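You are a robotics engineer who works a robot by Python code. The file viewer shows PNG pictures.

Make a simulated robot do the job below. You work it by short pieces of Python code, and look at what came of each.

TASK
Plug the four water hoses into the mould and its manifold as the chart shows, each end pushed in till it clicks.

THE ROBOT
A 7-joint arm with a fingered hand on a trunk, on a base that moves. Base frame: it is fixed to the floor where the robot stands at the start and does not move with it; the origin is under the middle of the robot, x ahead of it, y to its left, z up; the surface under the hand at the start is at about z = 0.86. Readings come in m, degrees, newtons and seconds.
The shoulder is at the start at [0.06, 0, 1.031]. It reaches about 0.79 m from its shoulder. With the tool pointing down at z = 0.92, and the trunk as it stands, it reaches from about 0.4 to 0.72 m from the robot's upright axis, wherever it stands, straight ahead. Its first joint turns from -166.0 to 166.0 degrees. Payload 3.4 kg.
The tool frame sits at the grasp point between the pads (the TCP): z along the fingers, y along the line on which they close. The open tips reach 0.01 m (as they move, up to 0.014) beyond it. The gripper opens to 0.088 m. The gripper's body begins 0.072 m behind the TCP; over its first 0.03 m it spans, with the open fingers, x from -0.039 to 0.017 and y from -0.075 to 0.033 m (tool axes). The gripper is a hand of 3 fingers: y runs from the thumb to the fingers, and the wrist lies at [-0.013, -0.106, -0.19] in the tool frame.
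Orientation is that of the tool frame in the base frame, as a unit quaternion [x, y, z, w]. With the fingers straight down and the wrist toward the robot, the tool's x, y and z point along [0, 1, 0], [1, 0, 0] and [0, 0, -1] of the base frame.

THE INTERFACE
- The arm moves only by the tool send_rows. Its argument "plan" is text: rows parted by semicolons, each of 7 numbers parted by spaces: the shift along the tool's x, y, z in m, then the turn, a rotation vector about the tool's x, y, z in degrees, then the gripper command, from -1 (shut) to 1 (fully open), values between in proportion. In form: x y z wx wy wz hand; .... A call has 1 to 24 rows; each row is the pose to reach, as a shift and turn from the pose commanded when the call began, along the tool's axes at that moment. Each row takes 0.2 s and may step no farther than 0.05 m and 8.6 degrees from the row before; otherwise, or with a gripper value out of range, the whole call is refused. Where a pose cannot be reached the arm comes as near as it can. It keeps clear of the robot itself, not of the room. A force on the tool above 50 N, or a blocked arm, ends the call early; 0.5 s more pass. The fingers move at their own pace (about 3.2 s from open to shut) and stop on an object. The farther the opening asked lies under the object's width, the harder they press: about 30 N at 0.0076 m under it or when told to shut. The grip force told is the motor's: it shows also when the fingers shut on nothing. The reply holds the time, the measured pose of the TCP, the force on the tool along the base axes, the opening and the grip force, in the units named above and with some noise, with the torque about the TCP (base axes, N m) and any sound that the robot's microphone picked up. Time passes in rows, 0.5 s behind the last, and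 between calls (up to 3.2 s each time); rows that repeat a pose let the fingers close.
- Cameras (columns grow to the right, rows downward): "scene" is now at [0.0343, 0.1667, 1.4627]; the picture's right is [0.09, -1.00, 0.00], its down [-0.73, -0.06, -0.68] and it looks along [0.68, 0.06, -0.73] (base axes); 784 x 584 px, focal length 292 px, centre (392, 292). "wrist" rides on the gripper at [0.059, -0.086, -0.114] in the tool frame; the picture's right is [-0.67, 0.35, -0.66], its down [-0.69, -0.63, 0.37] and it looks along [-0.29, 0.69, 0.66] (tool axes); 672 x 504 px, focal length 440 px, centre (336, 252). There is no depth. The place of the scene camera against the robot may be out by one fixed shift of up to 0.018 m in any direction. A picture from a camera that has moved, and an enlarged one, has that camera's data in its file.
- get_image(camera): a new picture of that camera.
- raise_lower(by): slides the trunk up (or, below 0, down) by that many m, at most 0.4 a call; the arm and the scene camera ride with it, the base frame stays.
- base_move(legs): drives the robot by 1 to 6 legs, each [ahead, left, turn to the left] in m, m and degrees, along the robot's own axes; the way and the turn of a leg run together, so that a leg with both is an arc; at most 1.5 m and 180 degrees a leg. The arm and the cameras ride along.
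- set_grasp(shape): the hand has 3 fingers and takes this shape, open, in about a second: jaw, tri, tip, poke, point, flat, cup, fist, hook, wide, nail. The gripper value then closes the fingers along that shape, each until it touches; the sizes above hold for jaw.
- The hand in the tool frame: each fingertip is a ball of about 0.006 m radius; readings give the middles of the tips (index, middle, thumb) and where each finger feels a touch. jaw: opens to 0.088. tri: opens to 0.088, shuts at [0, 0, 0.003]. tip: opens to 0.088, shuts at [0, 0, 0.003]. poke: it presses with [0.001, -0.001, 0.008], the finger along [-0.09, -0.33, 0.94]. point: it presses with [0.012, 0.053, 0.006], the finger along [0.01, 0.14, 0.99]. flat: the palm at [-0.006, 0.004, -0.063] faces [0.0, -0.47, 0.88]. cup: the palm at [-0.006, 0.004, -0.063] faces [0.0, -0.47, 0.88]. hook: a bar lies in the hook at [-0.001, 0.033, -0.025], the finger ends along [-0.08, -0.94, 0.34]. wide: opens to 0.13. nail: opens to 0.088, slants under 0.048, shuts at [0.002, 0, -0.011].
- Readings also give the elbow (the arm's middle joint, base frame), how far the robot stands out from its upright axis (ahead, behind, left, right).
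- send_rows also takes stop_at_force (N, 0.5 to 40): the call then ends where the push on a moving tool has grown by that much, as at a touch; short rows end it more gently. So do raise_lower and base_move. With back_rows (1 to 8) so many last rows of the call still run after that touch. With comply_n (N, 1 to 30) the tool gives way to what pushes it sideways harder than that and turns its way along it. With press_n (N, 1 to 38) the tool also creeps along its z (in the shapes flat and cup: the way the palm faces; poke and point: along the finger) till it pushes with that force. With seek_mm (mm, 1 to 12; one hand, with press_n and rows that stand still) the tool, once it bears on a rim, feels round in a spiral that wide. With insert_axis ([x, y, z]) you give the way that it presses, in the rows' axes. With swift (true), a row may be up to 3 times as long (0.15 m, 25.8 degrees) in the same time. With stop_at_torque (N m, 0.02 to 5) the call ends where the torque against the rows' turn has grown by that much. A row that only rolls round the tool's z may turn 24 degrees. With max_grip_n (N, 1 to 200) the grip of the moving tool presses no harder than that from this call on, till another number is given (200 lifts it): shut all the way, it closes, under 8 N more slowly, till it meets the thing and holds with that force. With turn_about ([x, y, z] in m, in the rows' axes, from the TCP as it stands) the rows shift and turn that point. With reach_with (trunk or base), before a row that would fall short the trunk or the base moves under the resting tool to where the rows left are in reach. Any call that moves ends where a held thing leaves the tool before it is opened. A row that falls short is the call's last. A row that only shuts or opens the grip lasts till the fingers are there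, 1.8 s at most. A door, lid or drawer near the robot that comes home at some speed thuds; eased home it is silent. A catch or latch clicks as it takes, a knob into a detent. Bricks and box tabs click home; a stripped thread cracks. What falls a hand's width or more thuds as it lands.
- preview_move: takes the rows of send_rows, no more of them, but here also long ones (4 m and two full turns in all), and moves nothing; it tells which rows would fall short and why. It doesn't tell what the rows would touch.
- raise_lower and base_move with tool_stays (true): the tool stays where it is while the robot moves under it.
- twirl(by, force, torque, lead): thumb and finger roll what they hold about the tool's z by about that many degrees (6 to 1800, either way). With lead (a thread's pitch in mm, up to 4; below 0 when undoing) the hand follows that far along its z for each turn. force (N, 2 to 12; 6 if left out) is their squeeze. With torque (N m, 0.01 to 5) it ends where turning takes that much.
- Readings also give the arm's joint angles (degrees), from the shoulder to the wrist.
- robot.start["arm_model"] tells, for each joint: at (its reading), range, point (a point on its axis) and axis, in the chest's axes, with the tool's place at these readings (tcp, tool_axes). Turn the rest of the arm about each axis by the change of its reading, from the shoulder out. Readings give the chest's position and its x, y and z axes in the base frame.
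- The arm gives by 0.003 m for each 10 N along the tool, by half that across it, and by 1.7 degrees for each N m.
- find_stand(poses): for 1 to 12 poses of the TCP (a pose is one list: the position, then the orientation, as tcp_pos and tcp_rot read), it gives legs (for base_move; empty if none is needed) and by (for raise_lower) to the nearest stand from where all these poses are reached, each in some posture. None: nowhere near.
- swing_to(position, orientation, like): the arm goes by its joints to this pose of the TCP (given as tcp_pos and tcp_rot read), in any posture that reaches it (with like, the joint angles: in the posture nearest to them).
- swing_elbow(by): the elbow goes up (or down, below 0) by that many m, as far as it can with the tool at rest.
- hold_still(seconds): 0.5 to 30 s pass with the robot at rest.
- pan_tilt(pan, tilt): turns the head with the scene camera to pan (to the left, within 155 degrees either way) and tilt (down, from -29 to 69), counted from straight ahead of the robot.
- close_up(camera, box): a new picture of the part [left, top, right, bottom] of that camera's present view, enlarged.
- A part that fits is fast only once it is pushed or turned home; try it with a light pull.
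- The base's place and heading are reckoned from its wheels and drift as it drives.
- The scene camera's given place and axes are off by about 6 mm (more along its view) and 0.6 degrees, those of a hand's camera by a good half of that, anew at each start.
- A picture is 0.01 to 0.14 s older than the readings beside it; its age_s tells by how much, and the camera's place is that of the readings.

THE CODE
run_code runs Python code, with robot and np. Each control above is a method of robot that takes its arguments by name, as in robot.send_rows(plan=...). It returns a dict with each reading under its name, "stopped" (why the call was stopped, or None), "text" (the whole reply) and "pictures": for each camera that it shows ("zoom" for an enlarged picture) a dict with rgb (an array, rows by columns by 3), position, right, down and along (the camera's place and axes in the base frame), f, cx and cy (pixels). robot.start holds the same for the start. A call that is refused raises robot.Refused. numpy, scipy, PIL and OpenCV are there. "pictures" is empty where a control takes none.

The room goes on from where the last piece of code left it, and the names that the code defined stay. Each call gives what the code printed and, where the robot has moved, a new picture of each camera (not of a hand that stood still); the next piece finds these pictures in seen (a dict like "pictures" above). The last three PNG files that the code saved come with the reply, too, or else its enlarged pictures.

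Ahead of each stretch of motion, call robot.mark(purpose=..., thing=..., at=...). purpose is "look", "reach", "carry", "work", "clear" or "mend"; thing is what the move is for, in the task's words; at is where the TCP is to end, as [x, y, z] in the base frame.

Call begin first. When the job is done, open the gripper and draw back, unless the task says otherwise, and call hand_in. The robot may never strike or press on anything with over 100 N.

Request:
begin()

```text
The code runs in /workdir/runs/start0.
time: 0.0
tcp_pos: [0.3858, -0.1239, 1.2944]
tcp_rot: [0.707, 0.707, 0.0, 0.0]
force: [0.3, -0.1, -0.6]
wrist_torque: [-0.03, 0.0, 0.01]
gripper_width: 0.0875
grip_force: 0.0
shape: jaw
fingertips: [[0.0051, 0.0491, 0.0017], [-0.0094, 0.0503, 0.0037], [-0.0003, -0.0498, 0.0009]]
joint angles: [19.3, -4.9, -10.8, 63.3, 16.7, 88.6, -25.7]
elbow: [0.071, -0.0081, 1.2933]
trunk travel left (down, up): [-0.504, 0.086]
robot x, y, heading: [-0.0005, 0.0006, 0.1]
stands out: [0.45, 0.245, 0.24, 0.236]
chest position: [-0.0001, -0.0002, 1.0293]
chest axes: [[1.0, 0.0, 0.0006], [0.0, 1.0, -0.0004], [-0.0006, 0.0004, 1.0]]
head pan, tilt: [4.9, 47.3]
at 0 s; pictures: scene, wrist
```

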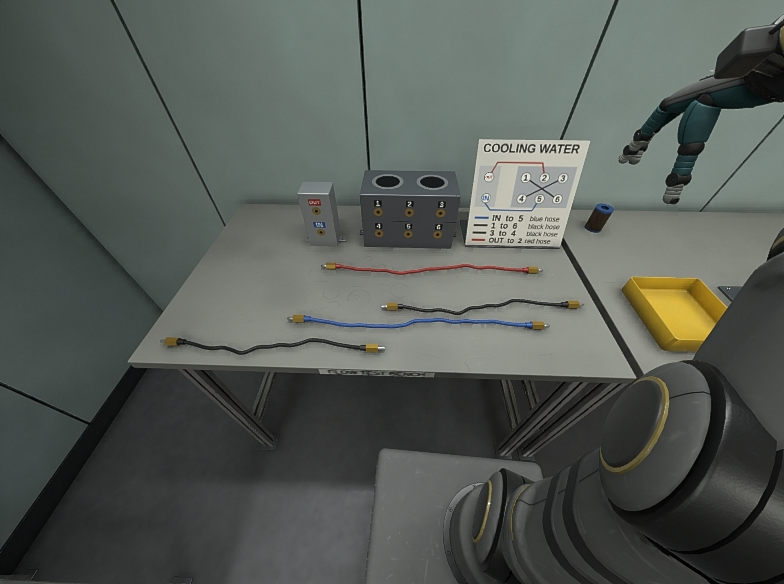

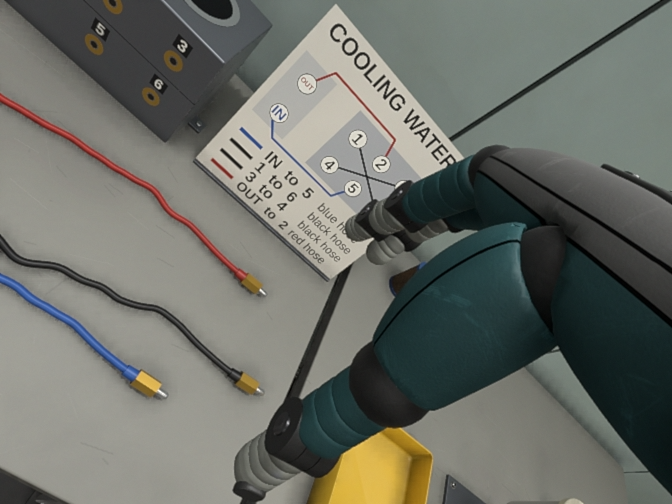

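```python
import json
from PIL import Image
print({k:v for k,v in robot.start.items() if k not in('pictures','text')})
for k,p in robot.start['pictures'].items():
    print(k,{a:b for a,b in p.items() if a!='rgb'})
r=robot.close_up(camera='scene',box=[460,130,600,255]); Image.fromarray(r['pictures']['zoom']['rgb']).save('a.png')
print({a:b for a,b in r['pictures']['zoom'].items() if a!='rgb'}, r['pictures']['zoom']['rgb'].shape)
r=robot.close_up(camera='scene',box=[290,150,470,270]); Image.fromarray(r['pictures']['zoom']['rgb']).save('b.png'); zb=r['pictures']['zoom']
r=robot.close_up(camera='scene',box=[300,330,450,400]); Image.fromarray(r['pictures']['zoom']['rgb']).save('c.png')
```

```text
{'stopped': None, 'time': 0.0, 'tcp_pos': [0.3858, -0.1239, 1.2944], 'tcp_rot': [0.707, 0.707, 0.0, 0.0], 'force': [0.3, -0.1, -0.6], 'wrist_torque': [-0.03, 0.0, 0.01], 'gripper_width': 0.0875, 'grip_force': 0.0, 'shape': 'jaw', 'fingertips': [[0.0051, 0.0491, 0.0017], [-0.0094, 0.0503, 0.0037], [-0.0003, -0.0498, 0.0009]], 'joint angles': [19.3, -4.9, -10.8, 63.3, 16.7, 88.6, -25.7], 'elbow': [0.071, -0.0081, 1.2933], 'trunk travel left (down, up)': [-0.504, 0.086], 'robot x, y, heading': [-0.0005, 0.0006, 0.1], 'stands out': [0.45, 0.245, 0.24, 0.236], 'chest position': [-0.0001, -0.0002, 1.0293], 'chest axes': [[1.0, 0.0, 0.0006], [0.0, 1.0, -0.0004], [-0.0006, 0.0004, 1.0]], 'head pan, tilt': [4.9, 47.3], 'arm_model': {'at': [19.27, -4.91, -10.77, 63.32, 16.75, 88.6, -25.71], 'range': [[-164.0, 164.0], [-84.0, 118.0], [-147.0, 147.0], [2.0, 147.0], [-164.0, 164.0], [-115.0, 115.0], [-172.0, 172.0]], 'point': [[0.0605, -0.0003, -0.1532], [0.0606, -0.0004, 0.0003], [0.0544, 0.0018, 0.0782], [0.0693, -0.0102, 0.2626], [0.1266, -0.0448, 0.3437], [0.2817, -0.1365, 0.4539], [0.3238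, -0.1365, 0.398]], 'axis': [[-0.0006, 0.0004, -1.0], [0.3301, 0.9439, 0.0002], [-0.0802, 0.0279, 0.9964], [0.5001, 0.8658, 0.016], [0.7344, -0.4339, 0.5219], [0.3467, 0.9009, 0.2611], [0.6013, 0.0002, -0.799]], 'slides': [False, False, False, False, False, False, False], 'tcp': [0.3875, -0.1237, 0.2641], 'tool_axes': [[0.0, 1.0, 0.0002], [1.0, 0.0, -0.0007], [-0.0007, 0.0002, -1.0]]}}
scene {'position': array([0.0343, 0.1667, 1.4627]), 'right': array([ 8.580e-02, -9.963e-01,  4.000e-04]), 'down': array([-0.7319, -0.0633, -0.6784]), 'along': array([ 0.6759,  0.0579, -0.7347]), 'f': 292.0, 'cx': 392.0, 'cy': 292.0, 'age_s': 0.025}
wrist {'position': array([ 0.3004, -0.0628,  1.4078]), 'right': array([ 0.3465, -0.6687,  0.6578]), 'down': array([-0.6301, -0.6854, -0.3649]), 'along': array([ 0.6949, -0.288 , -0.6589]), 'f': 439.8, 'cx': 336.0, 'cy': 252.0, 'age_s': 0.051}
{'position': array([0.0343, 0.1667, 1.4627]), 'right': array([ 8.580e-02, -9.963e-01,  4.000e-04]), 'down': array([-0.7319, -0.0633, -0.6784]), 'along': array([ 0.6759,  0.0579, -0.7347]), 'f': 1364.2, 'cx': -252.7, 'cy': 756.9, 'age_s': 0.025} (584, 784, 3)
at 0 s; pictures: a.png, b.png, c.png
```

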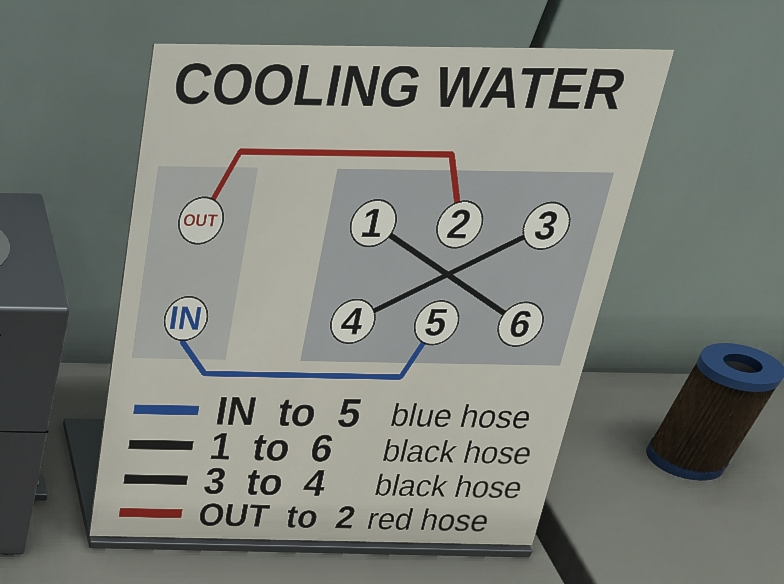

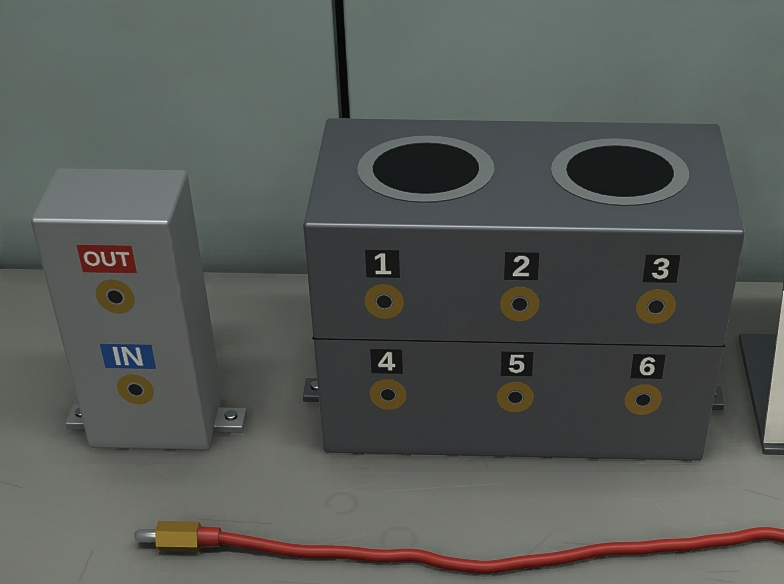

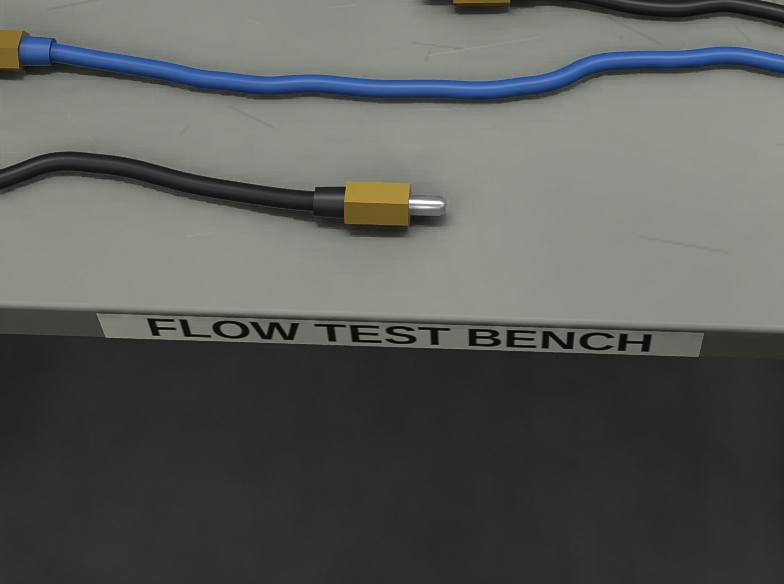

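```python
from scipy.spatial.transform import Rotation as Rot
import cv2
np.set_printoptions(precision=4,suppress=True,linewidth=160)
def ray(p,u,v):
    d=np.array(p['along'])+np.array(p['right'])*(u-p['cx'])/p['f']+np.array(p['down'])*(v-p['cy'])/p['f']
    return np.array(p['position']),d/np.linalg.norm(d)
def onz(p,u,v,z):
    o,d=ray(p,u,v); return o+d*(z-o[2])/d[2]
def proj(p,X):
    d=np.array(X)-np.array(p['position']); z=d@np.array(p['along'])
    return np.array([p['cx']+p['f']*(d@np.array(p['right']))/z,p['cy']+p['f']*(d@np.array(p['down']))/z])
def tri(rays):
    A=np.zeros((3,3));b=np.zeros(3)
    for o,d in rays:
        M=np.eye(3)-np.outer(d,d);A+=M;b+=M@o
    X=np.linalg.solve(A,b)
    return X,[np.linalg.norm((np.eye(3)-np.outer(d,d))@(X-o)) for o,d in rays]
def zoom(cam,box,name=None):
    r=robot.close_up(camera=cam,box=[int(round(x)) for x in box]); p=r['pictures']['zoom']
    if name: Image.fromarray(p['rgb']).save(name)
    return p
S0=robot.start['pictures']['scene'];W0=robot.start['pictures']['wrist']
zw1=zoom('wrist',[60,0,230,150],'a.png')
zw2=zoom('wrist',[110,260,290,410],'b.png')
zs1=zoom('scene',[480,250,600,340],'c.png')
for p in (zw1,zw2,zs1): print(p['f'],p['cx'],p['cy'],p['rgb'].shape)
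```

```text
1477.7 977.8 846.7 (504, 672, 3)
1477.7 793.0 -26.9 (504, 672, 3)
1894.8 -568.4 272.5 (584, 784, 3)
at 0 s; pictures: a.png, b.png, c.png
```

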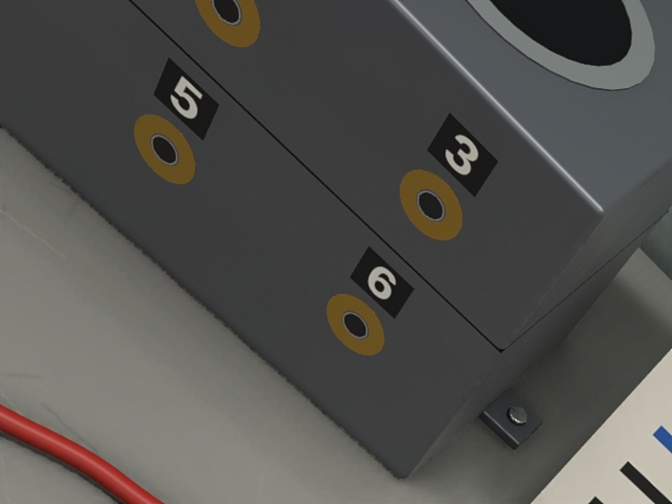

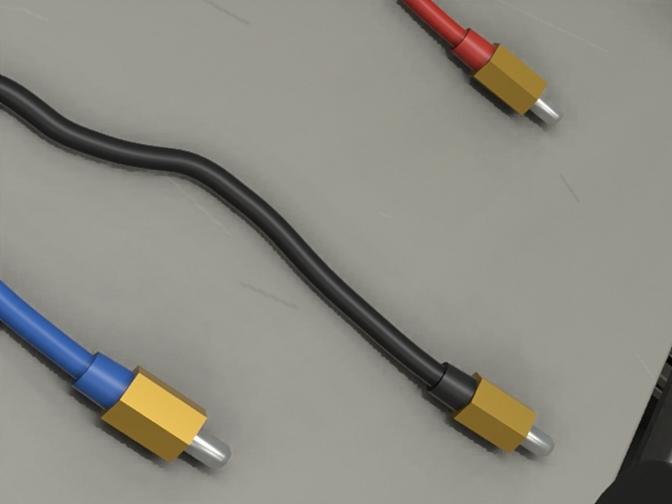

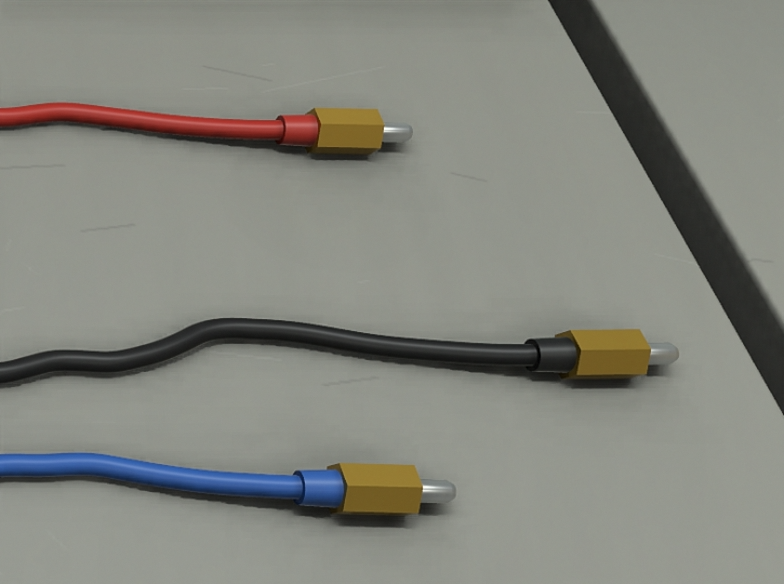

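```python
pts={'p5':((zb,515,397),(zw1,164.5,149.5)),'p6':((zb,643,399.5),(zw1,355.5,325)),'p3':((zb,655.5,306.5),(zw1,431,205)),'p2':((zb,519.5,304),(zw1,227,9)),
'botR':((zb,702,459),(zw1,403,479)),'topR':((zb,743,232),(zw1,602,210)),
'redtip':((zs1,413,132),(zw2,559,121)),'blktip':((zs1,679,353),(zw2,552,449)),'blutip':((zs1,456,491),(zw2,229,460)),
'redc':((zs1,347,131),(zw2,511,79)),'blkc':((zs1,608,353),(zw2,494,412)),'bluc':((zs1,378,488),(zw2,154,414))}
for k,v in pts.items():
    X,e=tri([ray(*a) for a in v]); print(k,X,np.round(e,4))
for n,(u,v) in dict(redL=(330,267),redR=(533,270),bk1L=(392,307),bk1R=(573,304),bluL=(298,319),bluR=(538,325),bk2L=(171,342),bk2R=(372,348),tabFL=(129,361),tabFR=(635,376),tabBL=(237,205),tabBR=(545,209)).items():
    print(n,onz(S0,u,v,0.868))
```

```text
p5 [0.7721 0.1764 0.9181] [0.0078 0.0078]
p6 [0.7782 0.086  0.9174] [0.0078 0.0078]
p3 [0.7815 0.0867 0.9904] [0.0073 0.0073]
p2 [0.7748 0.1771 0.9911] [0.0076 0.0076]
botR [0.7801 0.0364 0.8662] [0.0079 0.0079]
topR [0.7887 0.0381 1.0433] [0.0066 0.0066]
redtip [ 0.6861 -0.223   0.8813] [0.0073 0.0073]
blktip [ 0.5627 -0.2946  0.8836] [0.0066 0.0066]
blutip [ 0.4873 -0.1895  0.8793] [0.0076 0.0076]
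redc [ 0.6873 -0.195   0.8785] [0.007 0.007]
blkc [ 0.5583 -0.2645  0.8854] [0.0064 0.0064]
bluc [ 0.4836 -0.1585  0.8823] [0.0076 0.0076]
redL [0.6674 0.4083 0.868 ]
redR [ 0.7065 -0.1974  0.868 ]
bk1L [0.5276 0.2089 0.868 ]
bk1R [ 0.5796 -0.2719  0.868 ]
bluL [0.4672 0.4447 0.868 ]
bluR [ 0.5006 -0.1613  0.868 ]
bk2L [0.3736 0.7264 0.868 ]
bk2R [0.3985 0.2451 0.868 ]
tabFL [0.317  0.7912 0.868 ]
tabFR [ 0.3777 -0.3384  0.868 ]
tabBL [0.9813 0.8427 0.868 ]
tabBR [ 1.0542 -0.3231  0.868 ]
at 0 s; pictures: none, as the robot has not moved
```

```python
def zoom_at(cam,uv,mag=6,name=None):
    W,H=(784,584) if cam=='scene' else (672,504)
    w,h=W/mag,H/mag
    l=min(max(uv[0]-w/2,0),W-w);t=min(max(uv[1]-h/2,0),H-h)
    return zoom(cam,[l,t,l+w,t+h],name)
ends0=dict(redL=(330,267),redR=(533,270),bk1L=(392,307),bk1R=(573,304),bluL=(298,319),bluR=(538,325),bk2L=(171,342),bk2R=(372,348))
tiles=[];EZ={}
for n,uv in ends0.items():
    p=zoom_at('scene',uv);EZ[n]=p
    c=proj(p,onz(S0,*uv,0.87)).astype(int)
    t=p['rgb'][c[1]-50:c[1]+50,c[0]-110:c[0]+110]
    t=cv2.resize(t,None,fx=3,fy=3,interpolation=cv2.INTER_CUBIC);cv2.putText(t,n,(5,25),0,0.8,(255,255,255),2)
    tiles.append(t);print(n,c)
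Image.fromarray(np.vstack([np.hstack(tiles[i:i+2]) for i in range(0,8,2)])).save('a.png')
zoom('scene',[600,10,784,220],'b.png')
zoom('wrist',[200,170,520,504],'c.png')
```

```text
redL [392 292]
redR [392 292]
bk1L [392 292]
bk1R [392 292]
bluL [392 292]
bluR [392 292]
bk2L [392 292]
bk2R [392 292]
at 0 s; pictures: a.png, b.png, c.png
```

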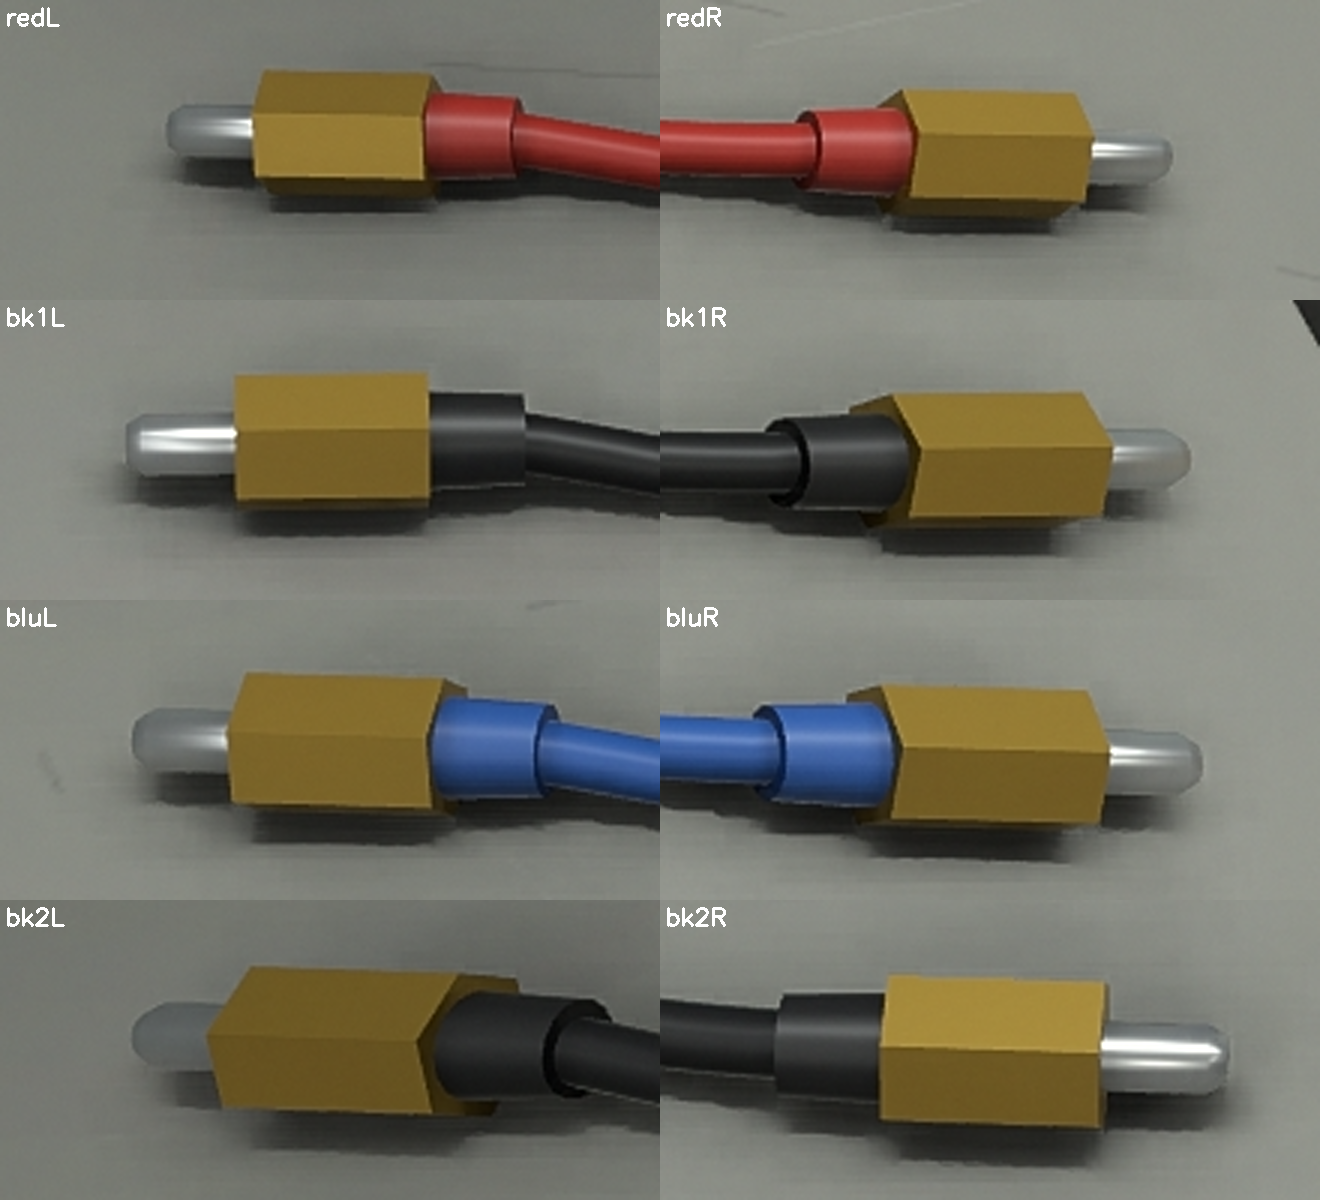

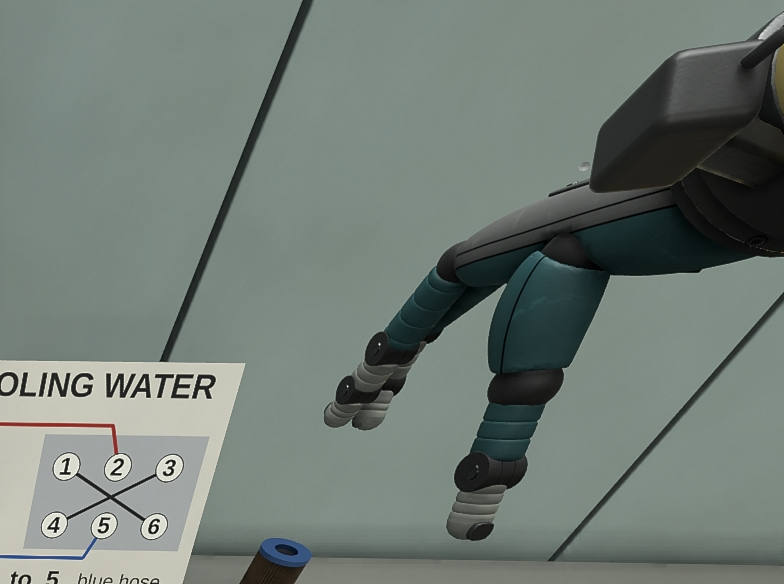

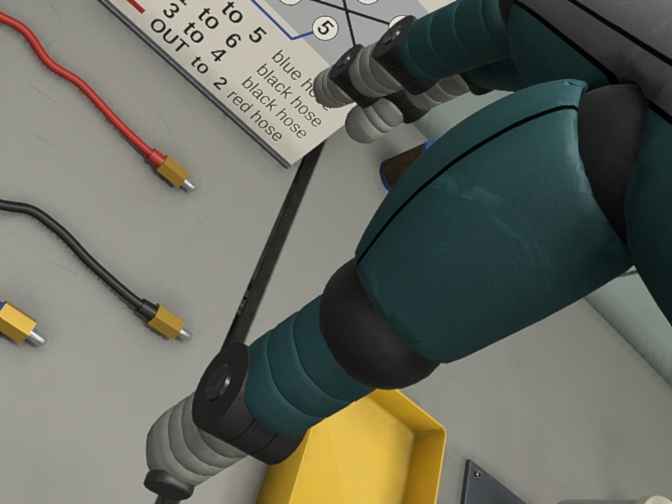

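```python
from scipy.optimize import least_squares
T={'redL':[(264,70),(433,75),(253,113),(423,117),(256,176),(424,179),(167,128)],
'redR':[(1075,93),(903,89),(1092,136),(919,135),(1086,201),(913,198),(1172,157)],
'bk1L':[(236,375),(428,373),(236,430),(429,428),(237,499),(430,497),(125,445)],
'bk1R':[(1083,392),(893,394),(1113,447),(922,449),(1103,514),(911,517),(1190,458)],
'bluL':[(246,673),(445,679),(228,727),(430,735),(231,801),(434,807),(133,738)],
'bluR':[(1088,690),(886,685),(1109,749),(905,745),(1100,822),(896,818),(1202,763)],
'bk2L':[(251,966),(459,975),(208,1035),(416,1044),(222,1106),(431,1114),(133,1035)],
'bk2R':[(1104,982),(888,975),(1101,1054),(881,1046),(1099,1127),(881,1118),(1230,1058)]}
EP={}
for i,(n,v) in enumerate(T.items()):
    EP[n]=np.array([(282+(x-660*(i%2))/3,242+(y-300*(i//2))/3) for x,y in v])
def hexpts(c,yaw,Lh,R,Ln):
    a=np.array([np.cos(yaw),np.sin(yaw),0]);s=np.array([-a[1],a[0],0])
    if s[0]>0:s=-s
    out=[]
    for ang in (120,60,0):
        r=R*(np.cos(np.radians(ang))*s+np.sin(np.radians(ang))*np.array([0,0,1]))
        out+=[c+a*Lh/2+r,c-a*Lh/2+r]
    out.append(c+a*(Lh/2+Ln));return out
E0={}
for n in T:
    c0=onz(S0,*ends0[n],0.874)
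    f=lambda x:(np.array([proj(EZ[n],X) for X in hexpts(np.array([x[0],x[1],0.874]),*x[2:])])-EP[n]).ravel()
    s=least_squares(f,[c0[0],c0[1],1.57 if n[-1]=='L' else -1.57,0.03,0.01,0.015])
    print(n,s.x[:2],np.degrees(s.x[2]).round(1),s.x[3:],np.abs(s.fun).max().round(2));E0[n]=(np.array([*s.x[:2],0.874]),np.degrees(s.x[2]))
# fingertip check
st=robot.start;Rt=Rot.from_quat(st['tcp_rot']).as_matrix();pt=np.array(st['tcp_pos'])
pz=zoom('scene',[600,120,731,217]);im=pz['rgb'].copy()
for f in st['fingertips']:
    X=pt+Rt@f;u=proj(pz,X);d=(X-pz['position'])@pz['along'];cv2.circle(im,tuple(u.astype(int)),int(0.006*pz['f']/d),(255,0,0),1);print(u,d)
Image.fromarray(im).save('a.png');pzf=pz
im=W0['rgb'].copy()
for f in st['fingertips']:
    X=pt+Rt@f;u=proj(W0,X);d=(X-W0['position'])@W0['along'];cv2.circle(im,tuple(u.astype(int)),int(0.006*W0['f']/d),(255,0,0),1);print(u,d)
Image.fromarray(cv2.resize(im,None,fx=2,fy=2)).save('b.png')
```

```text
redL [0.6652 0.4032] 92.6 [0.0282 0.0105 0.017 ] 0.43
redR [ 0.6985 -0.1915] -86.3 [0.0281 0.0106 0.0177] 0.91
bk1L [0.5242 0.2083] 95.8 [0.028  0.0106 0.0164] 0.21
bk1R [ 0.5719 -0.2646] -84.2 [0.0282 0.0105 0.0179] 0.61
bluL [0.4643 0.4392] 92.9 [0.0285 0.0104 0.017 ] 1.26
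bluR [ 0.4945 -0.1554] -86.8 [0.0277 0.0105 0.0176] 0.85
bk2L [0.3717 0.716 ] 92.4 [0.028  0.0105 0.0183] 0.56
bk2R [0.3947 0.2434] -87.1 [0.0282 0.0106 0.0163] 0.49
[224.4493 294.5144] 0.3791340899999999
[285.6931 303.7154] 0.38057501999999993
[526.6786 539.3779] 0.31138715999999983
[355.7774 241.6447] 0.18543144
[375.2992 264.7196] 0.19175911999999998
[254.5915 481.2131] 0.11773390999999987
at 0 s; pictures: a.png, b.png
```

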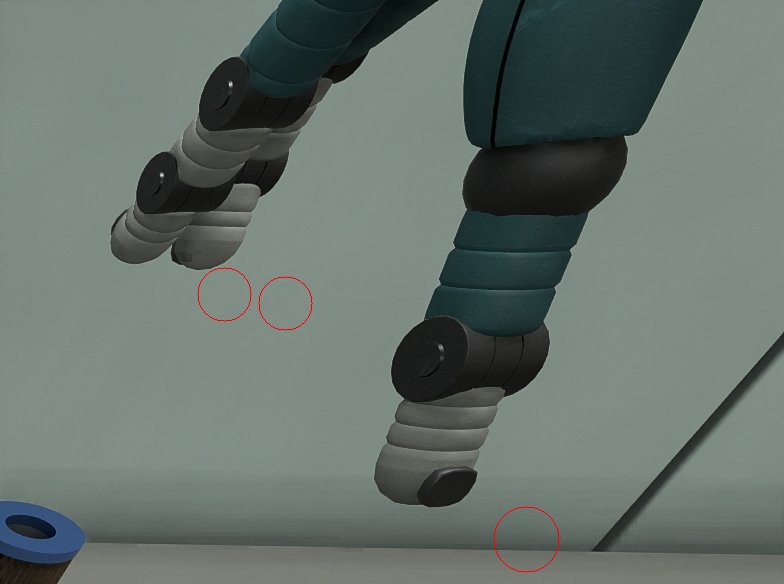

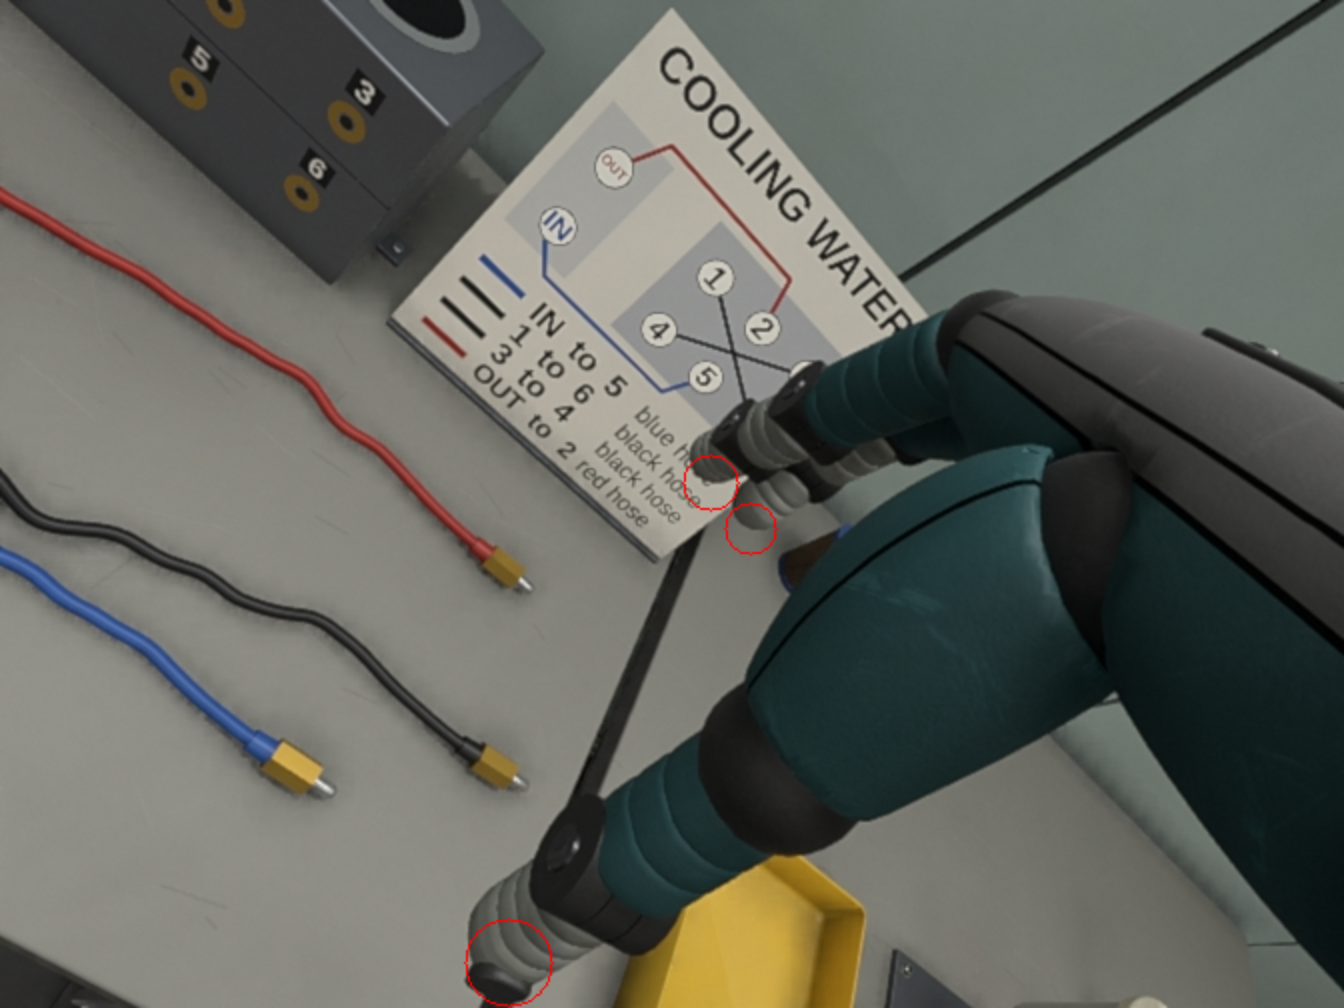

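```python
from scipy.ndimage import map_coordinates,gaussian_filter1d
def edge_pts(img,a,b,n=30,w=5,mode='edge'):
    g=img.astype(float).mean(2);a=np.array(a,float);b=np.array(b,float);d=(b-a)/np.linalg.norm(b-a);nn=np.array([-d[1],d[0]]);out=[]
    s=np.arange(-w,w+.01,0.1)
    for t in np.linspace(0,1,n):
        c=a+(b-a)*t
        pr=np.mean([map_coordinates(g,[(c[1]+k*d[1]+s*nn[1]-.5),(c[0]+k*d[0]+s*nn[0]-.5)],order=1) for k in range(-3,4)],0)
        if mode=='edge':
            gr=np.abs(gaussian_filter1d(pr,6,order=1));o=s[np.argmax(gr)]
        else:
            ww=np.maximum((pr.max()+pr.min())/2-pr,0);o=(ww*s).sum()/ww.sum()
        out.append(c+o*nn)
    return np.array(out)
def sag(P):
    c=P.mean(0);u,s,vt=np.linalg.svd(P-c);return ((P-c)@vt[1])
Ls=[edge_pts(S0['rgb'],(135,367),(630,382),mode='edge',w=3),edge_pts(S0['rgb'],(115,6),(221,220),mode='line'),edge_pts(S0['rgb'],(616,5),(564,135),mode='line'),edge_pts(S0['rgb'],(5,386),(85,421),mode='line'),edge_pts(S0['rgb'],(570,255),(636,368),mode='line',w=8)]
for P in Ls: print(sag(P).round(1))
Lw=[edge_pts(W0['rgb'],(458,134),(660,5),mode='line',w=8),edge_pts(W0['rgb'],(200,153),(330,10),mode='edge',w=4),edge_pts(W0['rgb'],(341,10),(460,150),mode='edge',w=4)]
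for P in Lw: print(sag(P).round(1))
def und(P,p,k):
    x=(P-[p['cx'],p['cy']])/p['f'];return x*(1+k*(x**2).sum(1))[:,None]*p['f']
for L,p in ((Ls,S0),(Lw,W0)):
    for P in L:
        ks=np.linspace(-.1,.1,201);e=[np.std(sag(und(P,p,k)))/np.linalg.norm(und(P,p,k)[0]-und(P,p,k)[-1]) for k in ks];print(ks[np.argmin(e)].round(3),end=' ')
    print()
```

```text
[-0.2 -0.3 -0.  -0.3 -0.1 -0.4 -0.1 -0.2 -0.   0.1 -0.2  0.2 -0.5  0.3  0.8  0.2  0.7  0.2  0.2  0.1  0.3  0.   0.2  0.3  0.3  0.3  1.1  0.3  0.6 -3.9]
[-0.  -0.  -0.  -0.  -0.  -0.   0.   0.1  0.   0.   0.   0.  -0.  -0.  -0.   0.   0.   0.   0.   0.   0.   0.   0.1  0.  -0.   0.   0.  -0.1 -0.1 -0.1]
[-0.  -0.   0.   0.  -0.  -0.  -0.  -0.   0.  -0.   0.   0.   0.1  0.  -0.  -0.  -0.  -0.  -0.   0.   0.   0.   0.   0.   0.   0.  -0.  -0.  -0.   0. ]
[-0.1 -0.1 -0.  -0.  -0.   0.   0.  -0.  -0.   0.1  0.1  0.1  0.   0.1  0.   0.  -0.  -0.  -0.1 -0.  -0.   0.   0.  -0.  -0.  -0.  -0.   0.  -0.   0. ]
[ 0.  0.  0. -0. -0.  0.  0. -0. -0.  0. -0. -0. -0. -0. -0. -0.  0. -0.  0.  0.  0. -0. -0. -0. -0. -0.  0.  0. -0.  0.]
[-0.1 -0.2 -0.2 -0.1 -0.1 -0.1 -0.1 -0.  -0.   0.  -0.   0.1  0.1  0.   0.1  0.1  0.1  0.1  0.2  0.2  0.2  0.2  0.2  0.2  0.2  0.3  0.3  0.3  0.3 -2.2]
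[-0.  -0.  -0.  -0.  -0.  -0.   0.   0.1  0.   0.   0.   0.   0.   0.   0.  -0.  -0.  -0.  -0.  -0.  -0.  -0.  -0.  -0.   0.   0.  -0.1  0.   0.   0. ]
[ 0.  -0.  -0.   0.  -0.  -0.   0.   0.  -0.   0.   0.   0.1  0.   0.  -0.  -0.   0.  -0.  -0.  -0.1  0.  -0.  -0.1  0.  -0.  -0.1  0.   0.3 -0.  -0.1]
0.016 0.003 -0.002 -0.008 0.001 
-0.1 0.001 -0.001
at 0 s; pictures: none, as the robot has not moved
```

```python
def ring_center(p,uv,rad,dbg=None):
    """fit ellipse to outer edge of the brass ring near uv; rad = rough pixel radius"""
    im=cv2.GaussianBlur(p['rgb'].astype(np.float32),(0,0),0.8)
    sc=(im[...,0]-im[...,2])
    H,W=sc.shape;c=np.array(uv,float)
    x0,x1=int(max(c[0]-2*rad,0)),int(min(c[0]+2*rad,W));y0,y1=int(max(c[1]-2*rad,0)),int(min(c[1]+2*rad,H))
    if x1-x0<5 or y1-y0<5: return None
    sub=im[y0:y1,x0:x1];s=sc[y0:y1,x0:x1]
    yel=(s>15)&(sub[...,1]-sub[...,2]>0.45*s)
    if yel.sum()<15: return None
    lev=np.median(s[yel]);m=((s>lev/2-2)&(sub[...,1]-sub[...,2]>0.35*s)).astype(np.uint8)
    cs,_=cv2.findContours(m,cv2.RETR_EXTERNAL,cv2.CHAIN_APPROX_NONE)
    cs=[k for k in cs if len(k)>12]
    if not cs: return None
    k=min(cs,key=lambda k:np.linalg.norm(k[:,0].mean(0)+[x0,y0]-c))
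    e=cv2.fitEllipse(k);(cx,cy),(a,b),ang=e
    P=k[:,0]-[cx,cy];t=np.radians(ang);q=np.c_[P@[np.cos(t),np.sin(t)]/(a/2),P@[-np.sin(t),np.cos(t)]/(b/2)]
    res=np.std(np.linalg.norm(q,axis=1))*np.sqrt(a*b)/2
    return np.array([cx+x0+.5,cy+y0+.5]),(a+1,b+1),res
pb={'OUT':(115,297),'IN':(135,389),'1':(384,301),'2':(519,304),'3':(655,306),'4':(388,394),'5':(515,397),'6':(643,399)}
OBS=[]  # (cam, stand, pic-meta, landmark, uv, sigma_px)
def meta(p): return {k:(np.array(v) if k in('position','right','down','along') else v) for k,v in p.items() if k!='rgb'}
for n,uv in pb.items():
    r=ring_center(zb,uv,20);print(n,r);OBS.append(('scene',0,meta(zb),n,r[0],0.5))
for n,uv in {'5':(164.5,149.5),'6':(355.5,325),'3':(431,205)}.items():
    r=ring_center(zw1,uv,35);print(n,r);OBS.append(('wrist',0,meta(zw1),n,r[0],0.5))
OBS.append(('wrist',0,meta(zw1),'2',np.array([227.5,9.5]),1.5))
za=zoom('scene',[460,130,600,255]);zwc=zoom('wrist',[185,0,440,290],'a.png');zy=zoom('scene',[600,260,760,360],'b.png');zwy=zoom('wrist',[290,400,480,504],'c.png')
```

```text
OUT (array([115.2868, 296.5824]), (32.240623474121094, 41.12385559082031), np.float64(0.28835415231253564))
IN (array([135.4835, 389.3967]), (29.051300048828125, 38.39345932006836), np.float64(0.2824978873152198))
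1 (array([384.2637, 301.4332]), (34.59404754638672, 39.46620178222656), np.float64(0.27613009922178133))
2 (array([519.7296, 303.9126]), (34.60570526123047, 39.614768981933594), np.float64(0.26478408448128843))
3 (array([656.0949, 306.3777]), (34.34199523925781, 40.414981842041016), np.float64(0.2546290570090556))
4 (array([388.0981, 394.4566]), (30.792762756347656, 36.94051742553711), np.float64(0.2862491090851035))
5 (array([515.3324, 397.0238]), (30.580270767211914, 37.3659553527832), np.float64(0.25562442777073935))
6 (array([643.2452, 399.5944]), (30.67078399658203, 37.688053131103516), np.float64(0.2651032906960915))
5 (array([164.7135, 149.1491]), (45.83934783935547, 80.93720245361328), np.float64(0.29497105910337623))
6 (array([355.5374, 324.5927]), (44.575523376464844, 71.60324096679688), np.float64(0.2866839269009742))
3 (array([431.1621, 205.0426]), (51.89545822143555, 79.09624481201172), np.float64(0.2910911954447796))
at 0 s; pictures: a.png, b.png, c.png
```

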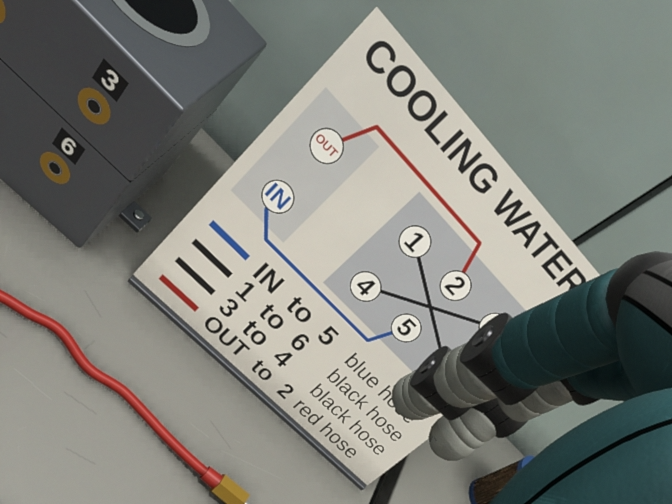

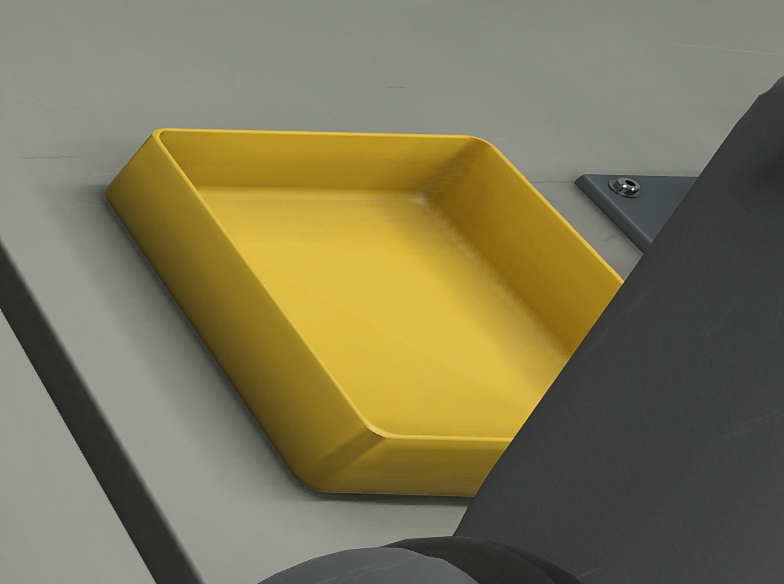

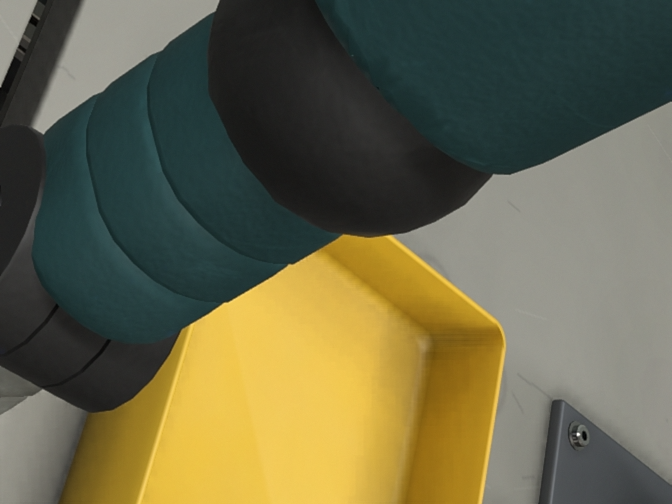

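```python
def add(cam,p,n,uv,s,stand=0): OBS.append((cam,stand,meta(p),n,np.array(uv,float),s))
for n,a,b in [('cOUT',(200.5,220.5),(326,145.5)),('cIN',(186,318),(277.5,196.5)),('c1',(373,223),(415,241)),('c4',(352.5,321),(365.5,286)),('c2',(459.5,224),(456,285.5)),('c5',(436.5,322.5),(406,327.5)),('cTL',(154,43.5),(377.5,7.5))]:
    add('scene',za,n,a,1);add('wrist',zwc,n,b,0.7)
add('scene',zy,'screw',(626.5,182.5),1.5);add('wrist',zwy,'screw',(582,436),1.5)
add('scene',zb,'botR',(702,459),2);add('wrist',zw1,'botR',(403,479),2)
for n,b in (('redR',(511,79)),('bk1R',(494.5,412)),('bluR',(154,414))): add('wrist',zw2,'e0'+n,b,1.2)
for n in E0: add('scene',EZ[n],'e0'+n,proj(EZ[n],E0[n][0]),0.7)
FIX={}
for i,(a,b) in enumerate((((137,237),(358,227)),((205,240),(380,251)),((415,470),(258,469)))):
    FIX['f%d'%i]=pt+Rt@st['fingertips'][i];add('scene',pzf,'f%d'%i,a,8);add('wrist',W0,'f%d'%i,b,4 if i<2 else 8)
PORTS=['OUT','IN','1','2','3','4','5','6']
def Rz(a): return Rot.from_euler('z',a,degrees=True).as_matrix()
def corr(p,c,dr=None):
    M=np.c_[p['right'],p['down'],p['along']]
    pos=np.array(p['position'])+M@c[:3];M=M@Rot.from_rotvec(c[3:6]).as_matrix()
    if dr is not None:
        Q=Rot.from_rotvec([0,0,dr[2]]).as_matrix();pos=Q@pos+[dr[0],dr[1],0];M=Q@M
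    q=dict(p);q.update(position=pos,right=M[:,0],down=M[:,1],along=M[:,2]);return q
def ports_of(g):
    x,y,yaw,dy,zl,zh,mx,my,ml,mh=g[:10];t=np.array([-np.sin(yaw),np.cos(yaw)]);o={}
    for n,k,z in (('1',1,zh),('2',0,zh),('3',-1,zh),('4',1,zl),('5',0,zl),('6',-1,zl)): o[n]=np.array([*(np.array([x,y])+k*dy*t),z])
    o['IN']=np.array([mx,my,ml]);o['OUT']=np.array([mx,my,mh]);return o
CAL={'scene':np.zeros(6),'wrist':np.zeros(6),'g':np.array([0.773,0.177,0.06,0.09,0.918,0.99,0.755,0.45,0.918,0.99,0.86]),'free':{},'dr':{}}
TOUCH=[]  # (stand, port, X in reported frame, sigma3)
def bundle(verbose=True):
    names=sorted({o[3] for o in OBS if o[3] not in PORTS and o[3] not in FIX});stands=sorted({o[1] for o in OBS}-{0})
    for n in names:
        if n not in CAL['free']:
            rs=[ray(o[2],*o[4]) for o in OBS if o[3]==n]
            CAL['free'][n]=tri(rs)[0] if len(rs)>1 else rs[0][0]+rs[0][1]*(0.87-rs[0][0][2])/rs[0][1][2]
    x0=np.concatenate([CAL['scene'],CAL['wrist'],CAL['g']]+[CAL['free'][n] for n in names]+[CAL['dr'].get(s,np.zeros(3)) for s in stands])
    def un(x):
        fr={n:x[23+3*i:26+3*i] for i,n in enumerate(names)};k=23+3*len(names);dr={s:x[k+3*i:k+3*i+3] for i,s in enumerate(stands)};dr[0]=np.zeros(3)
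        return {'scene':x[:6],'wrist':x[6:12],'g':x[12:23],'free':fr,'dr':dr}
    def f(x):
        C=un(x);L={**ports_of(C['g']),**C['free'],**FIX};r=[]
        for cam,s,p,n,uv,sg in OBS:
            r.append((proj(corr(p,C[cam],None if n in FIX else C['dr'][s]),L[n])-uv)/sg)
        r+=[x[:3]/0.012,x[3:6]/0.008,x[6:9]/0.003,x[9:12]/0.005,[(C['g'][10]-0.86)/0.01]]
        for n in names:
            if n.startswith('e0'): r.append([(L[n][2]-C['g'][10]-0.009)/0.0005])
        r.append([(L['botR'][2]-C['g'][10])/0.002])
        prev=0
        for s in stands: r.append((C['dr'][s]-C['dr'][prev])/[0.01,0.01,0.02]);prev=s
        for s,n,X,sg in TOUCH:
            d=C['dr'][s];r.append((Rot.from_rotvec([0,0,d[2]]).apply(X)+[d[0],d[1],0]-L[n])/sg)
        return np.concatenate(r)
    s=least_squares(f,x0,loss='soft_l1',f_scale=2,x_scale=0.01);CAL.update(un(s.x))
    sd=np.sqrt(np.diag(np.linalg.inv(s.jac.T@s.jac)))
    if verbose:
        print('rms',np.sqrt(np.mean(s.fun**2)).round(2),'max',np.abs(s.fun).max().round(1));print('scene',CAL['scene'],sd[:6]);print('wrist',CAL['wrist'],sd[6:12]);print('g',CAL['g'],'\n ',sd[12:23]);print(CAL['dr'])
    return s
s=bundle()
print(ports_of(CAL['g']));print({k:v for k,v in CAL['free'].items()})
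```

```text
rms 0.4 max 1.7
scene [ 0.0176  0.0142 -0.0043 -0.0022 -0.0031 -0.0033] [0.0041 0.0025 0.0043 0.0038 0.0033 0.0034]
wrist [-0.001   0.0049  0.0007 -0.0017  0.0011  0.0043] [0.001  0.0012 0.0021 0.0039 0.003  0.0035]
g [0.7588 0.1646 0.0577 0.0894 0.9187 0.9933 0.7368 0.4299 0.9236 0.9974 0.8632] 
  [    0.0075     0.0039     0.0055     0.0014     0.0069     0.0058 29970.1496 11825.601  22346.9799 19249.8055     0.0071]
{0: array([0., 0., 0.])}
{'1': array([0.7536, 0.2539, 0.9933]), '2': array([0.7588, 0.1646, 0.9933]), '3': array([0.7639, 0.0753, 0.9933]), '4': array([0.7536, 0.2539, 0.9187]), '5': array([0.7588, 0.1646, 0.9187]), '6': array([0.7639, 0.0753, 0.9187]), 'IN': array([0.7368, 0.4299, 0.9236]), 'OUT': array([0.7368, 0.4299, 0.9974])}
{'botR': array([0.7696, 0.0267, 0.864 ]), 'c1': array([ 0.8602, -0.1608,  1.0627]), 'c2': array([ 0.8639, -0.2135,  1.0624]), 'c4': array([ 0.84  , -0.1618,  1.0083]), 'c5': array([ 0.8418, -0.2137,  1.009 ]), 'cIN': array([ 0.8337, -0.0576,  1.0084]), 'cOUT': array([ 0.8537, -0.0561,  1.0626]), 'cTL': array([ 0.8898, -0.0129,  1.1504]), 'e0bk1L': array([0.5063, 0.1914, 0.8722]), 'e0bk1R': array([ 0.5558, -0.2768,  0.8721]), 'e0bk2L': array([0.3532, 0.6938, 0.8722]), 'e0bk2R': array([0.378 , 0.2256, 0.8722]), 'e0bluL': array([0.446 , 0.4198, 0.8722]), 'e0bluR': array([ 0.4783, -0.1687,  0.8724]), 'e0redL': array([0.6447, 0.3849, 0.8722]), 'e0redR': array([ 0.6807, -0.2038,  0.872 ]), 'screw': array([ 0.6474, -0.7102,  0.8814])}
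at 0 s; pictures: none, as the robot has not moved
```

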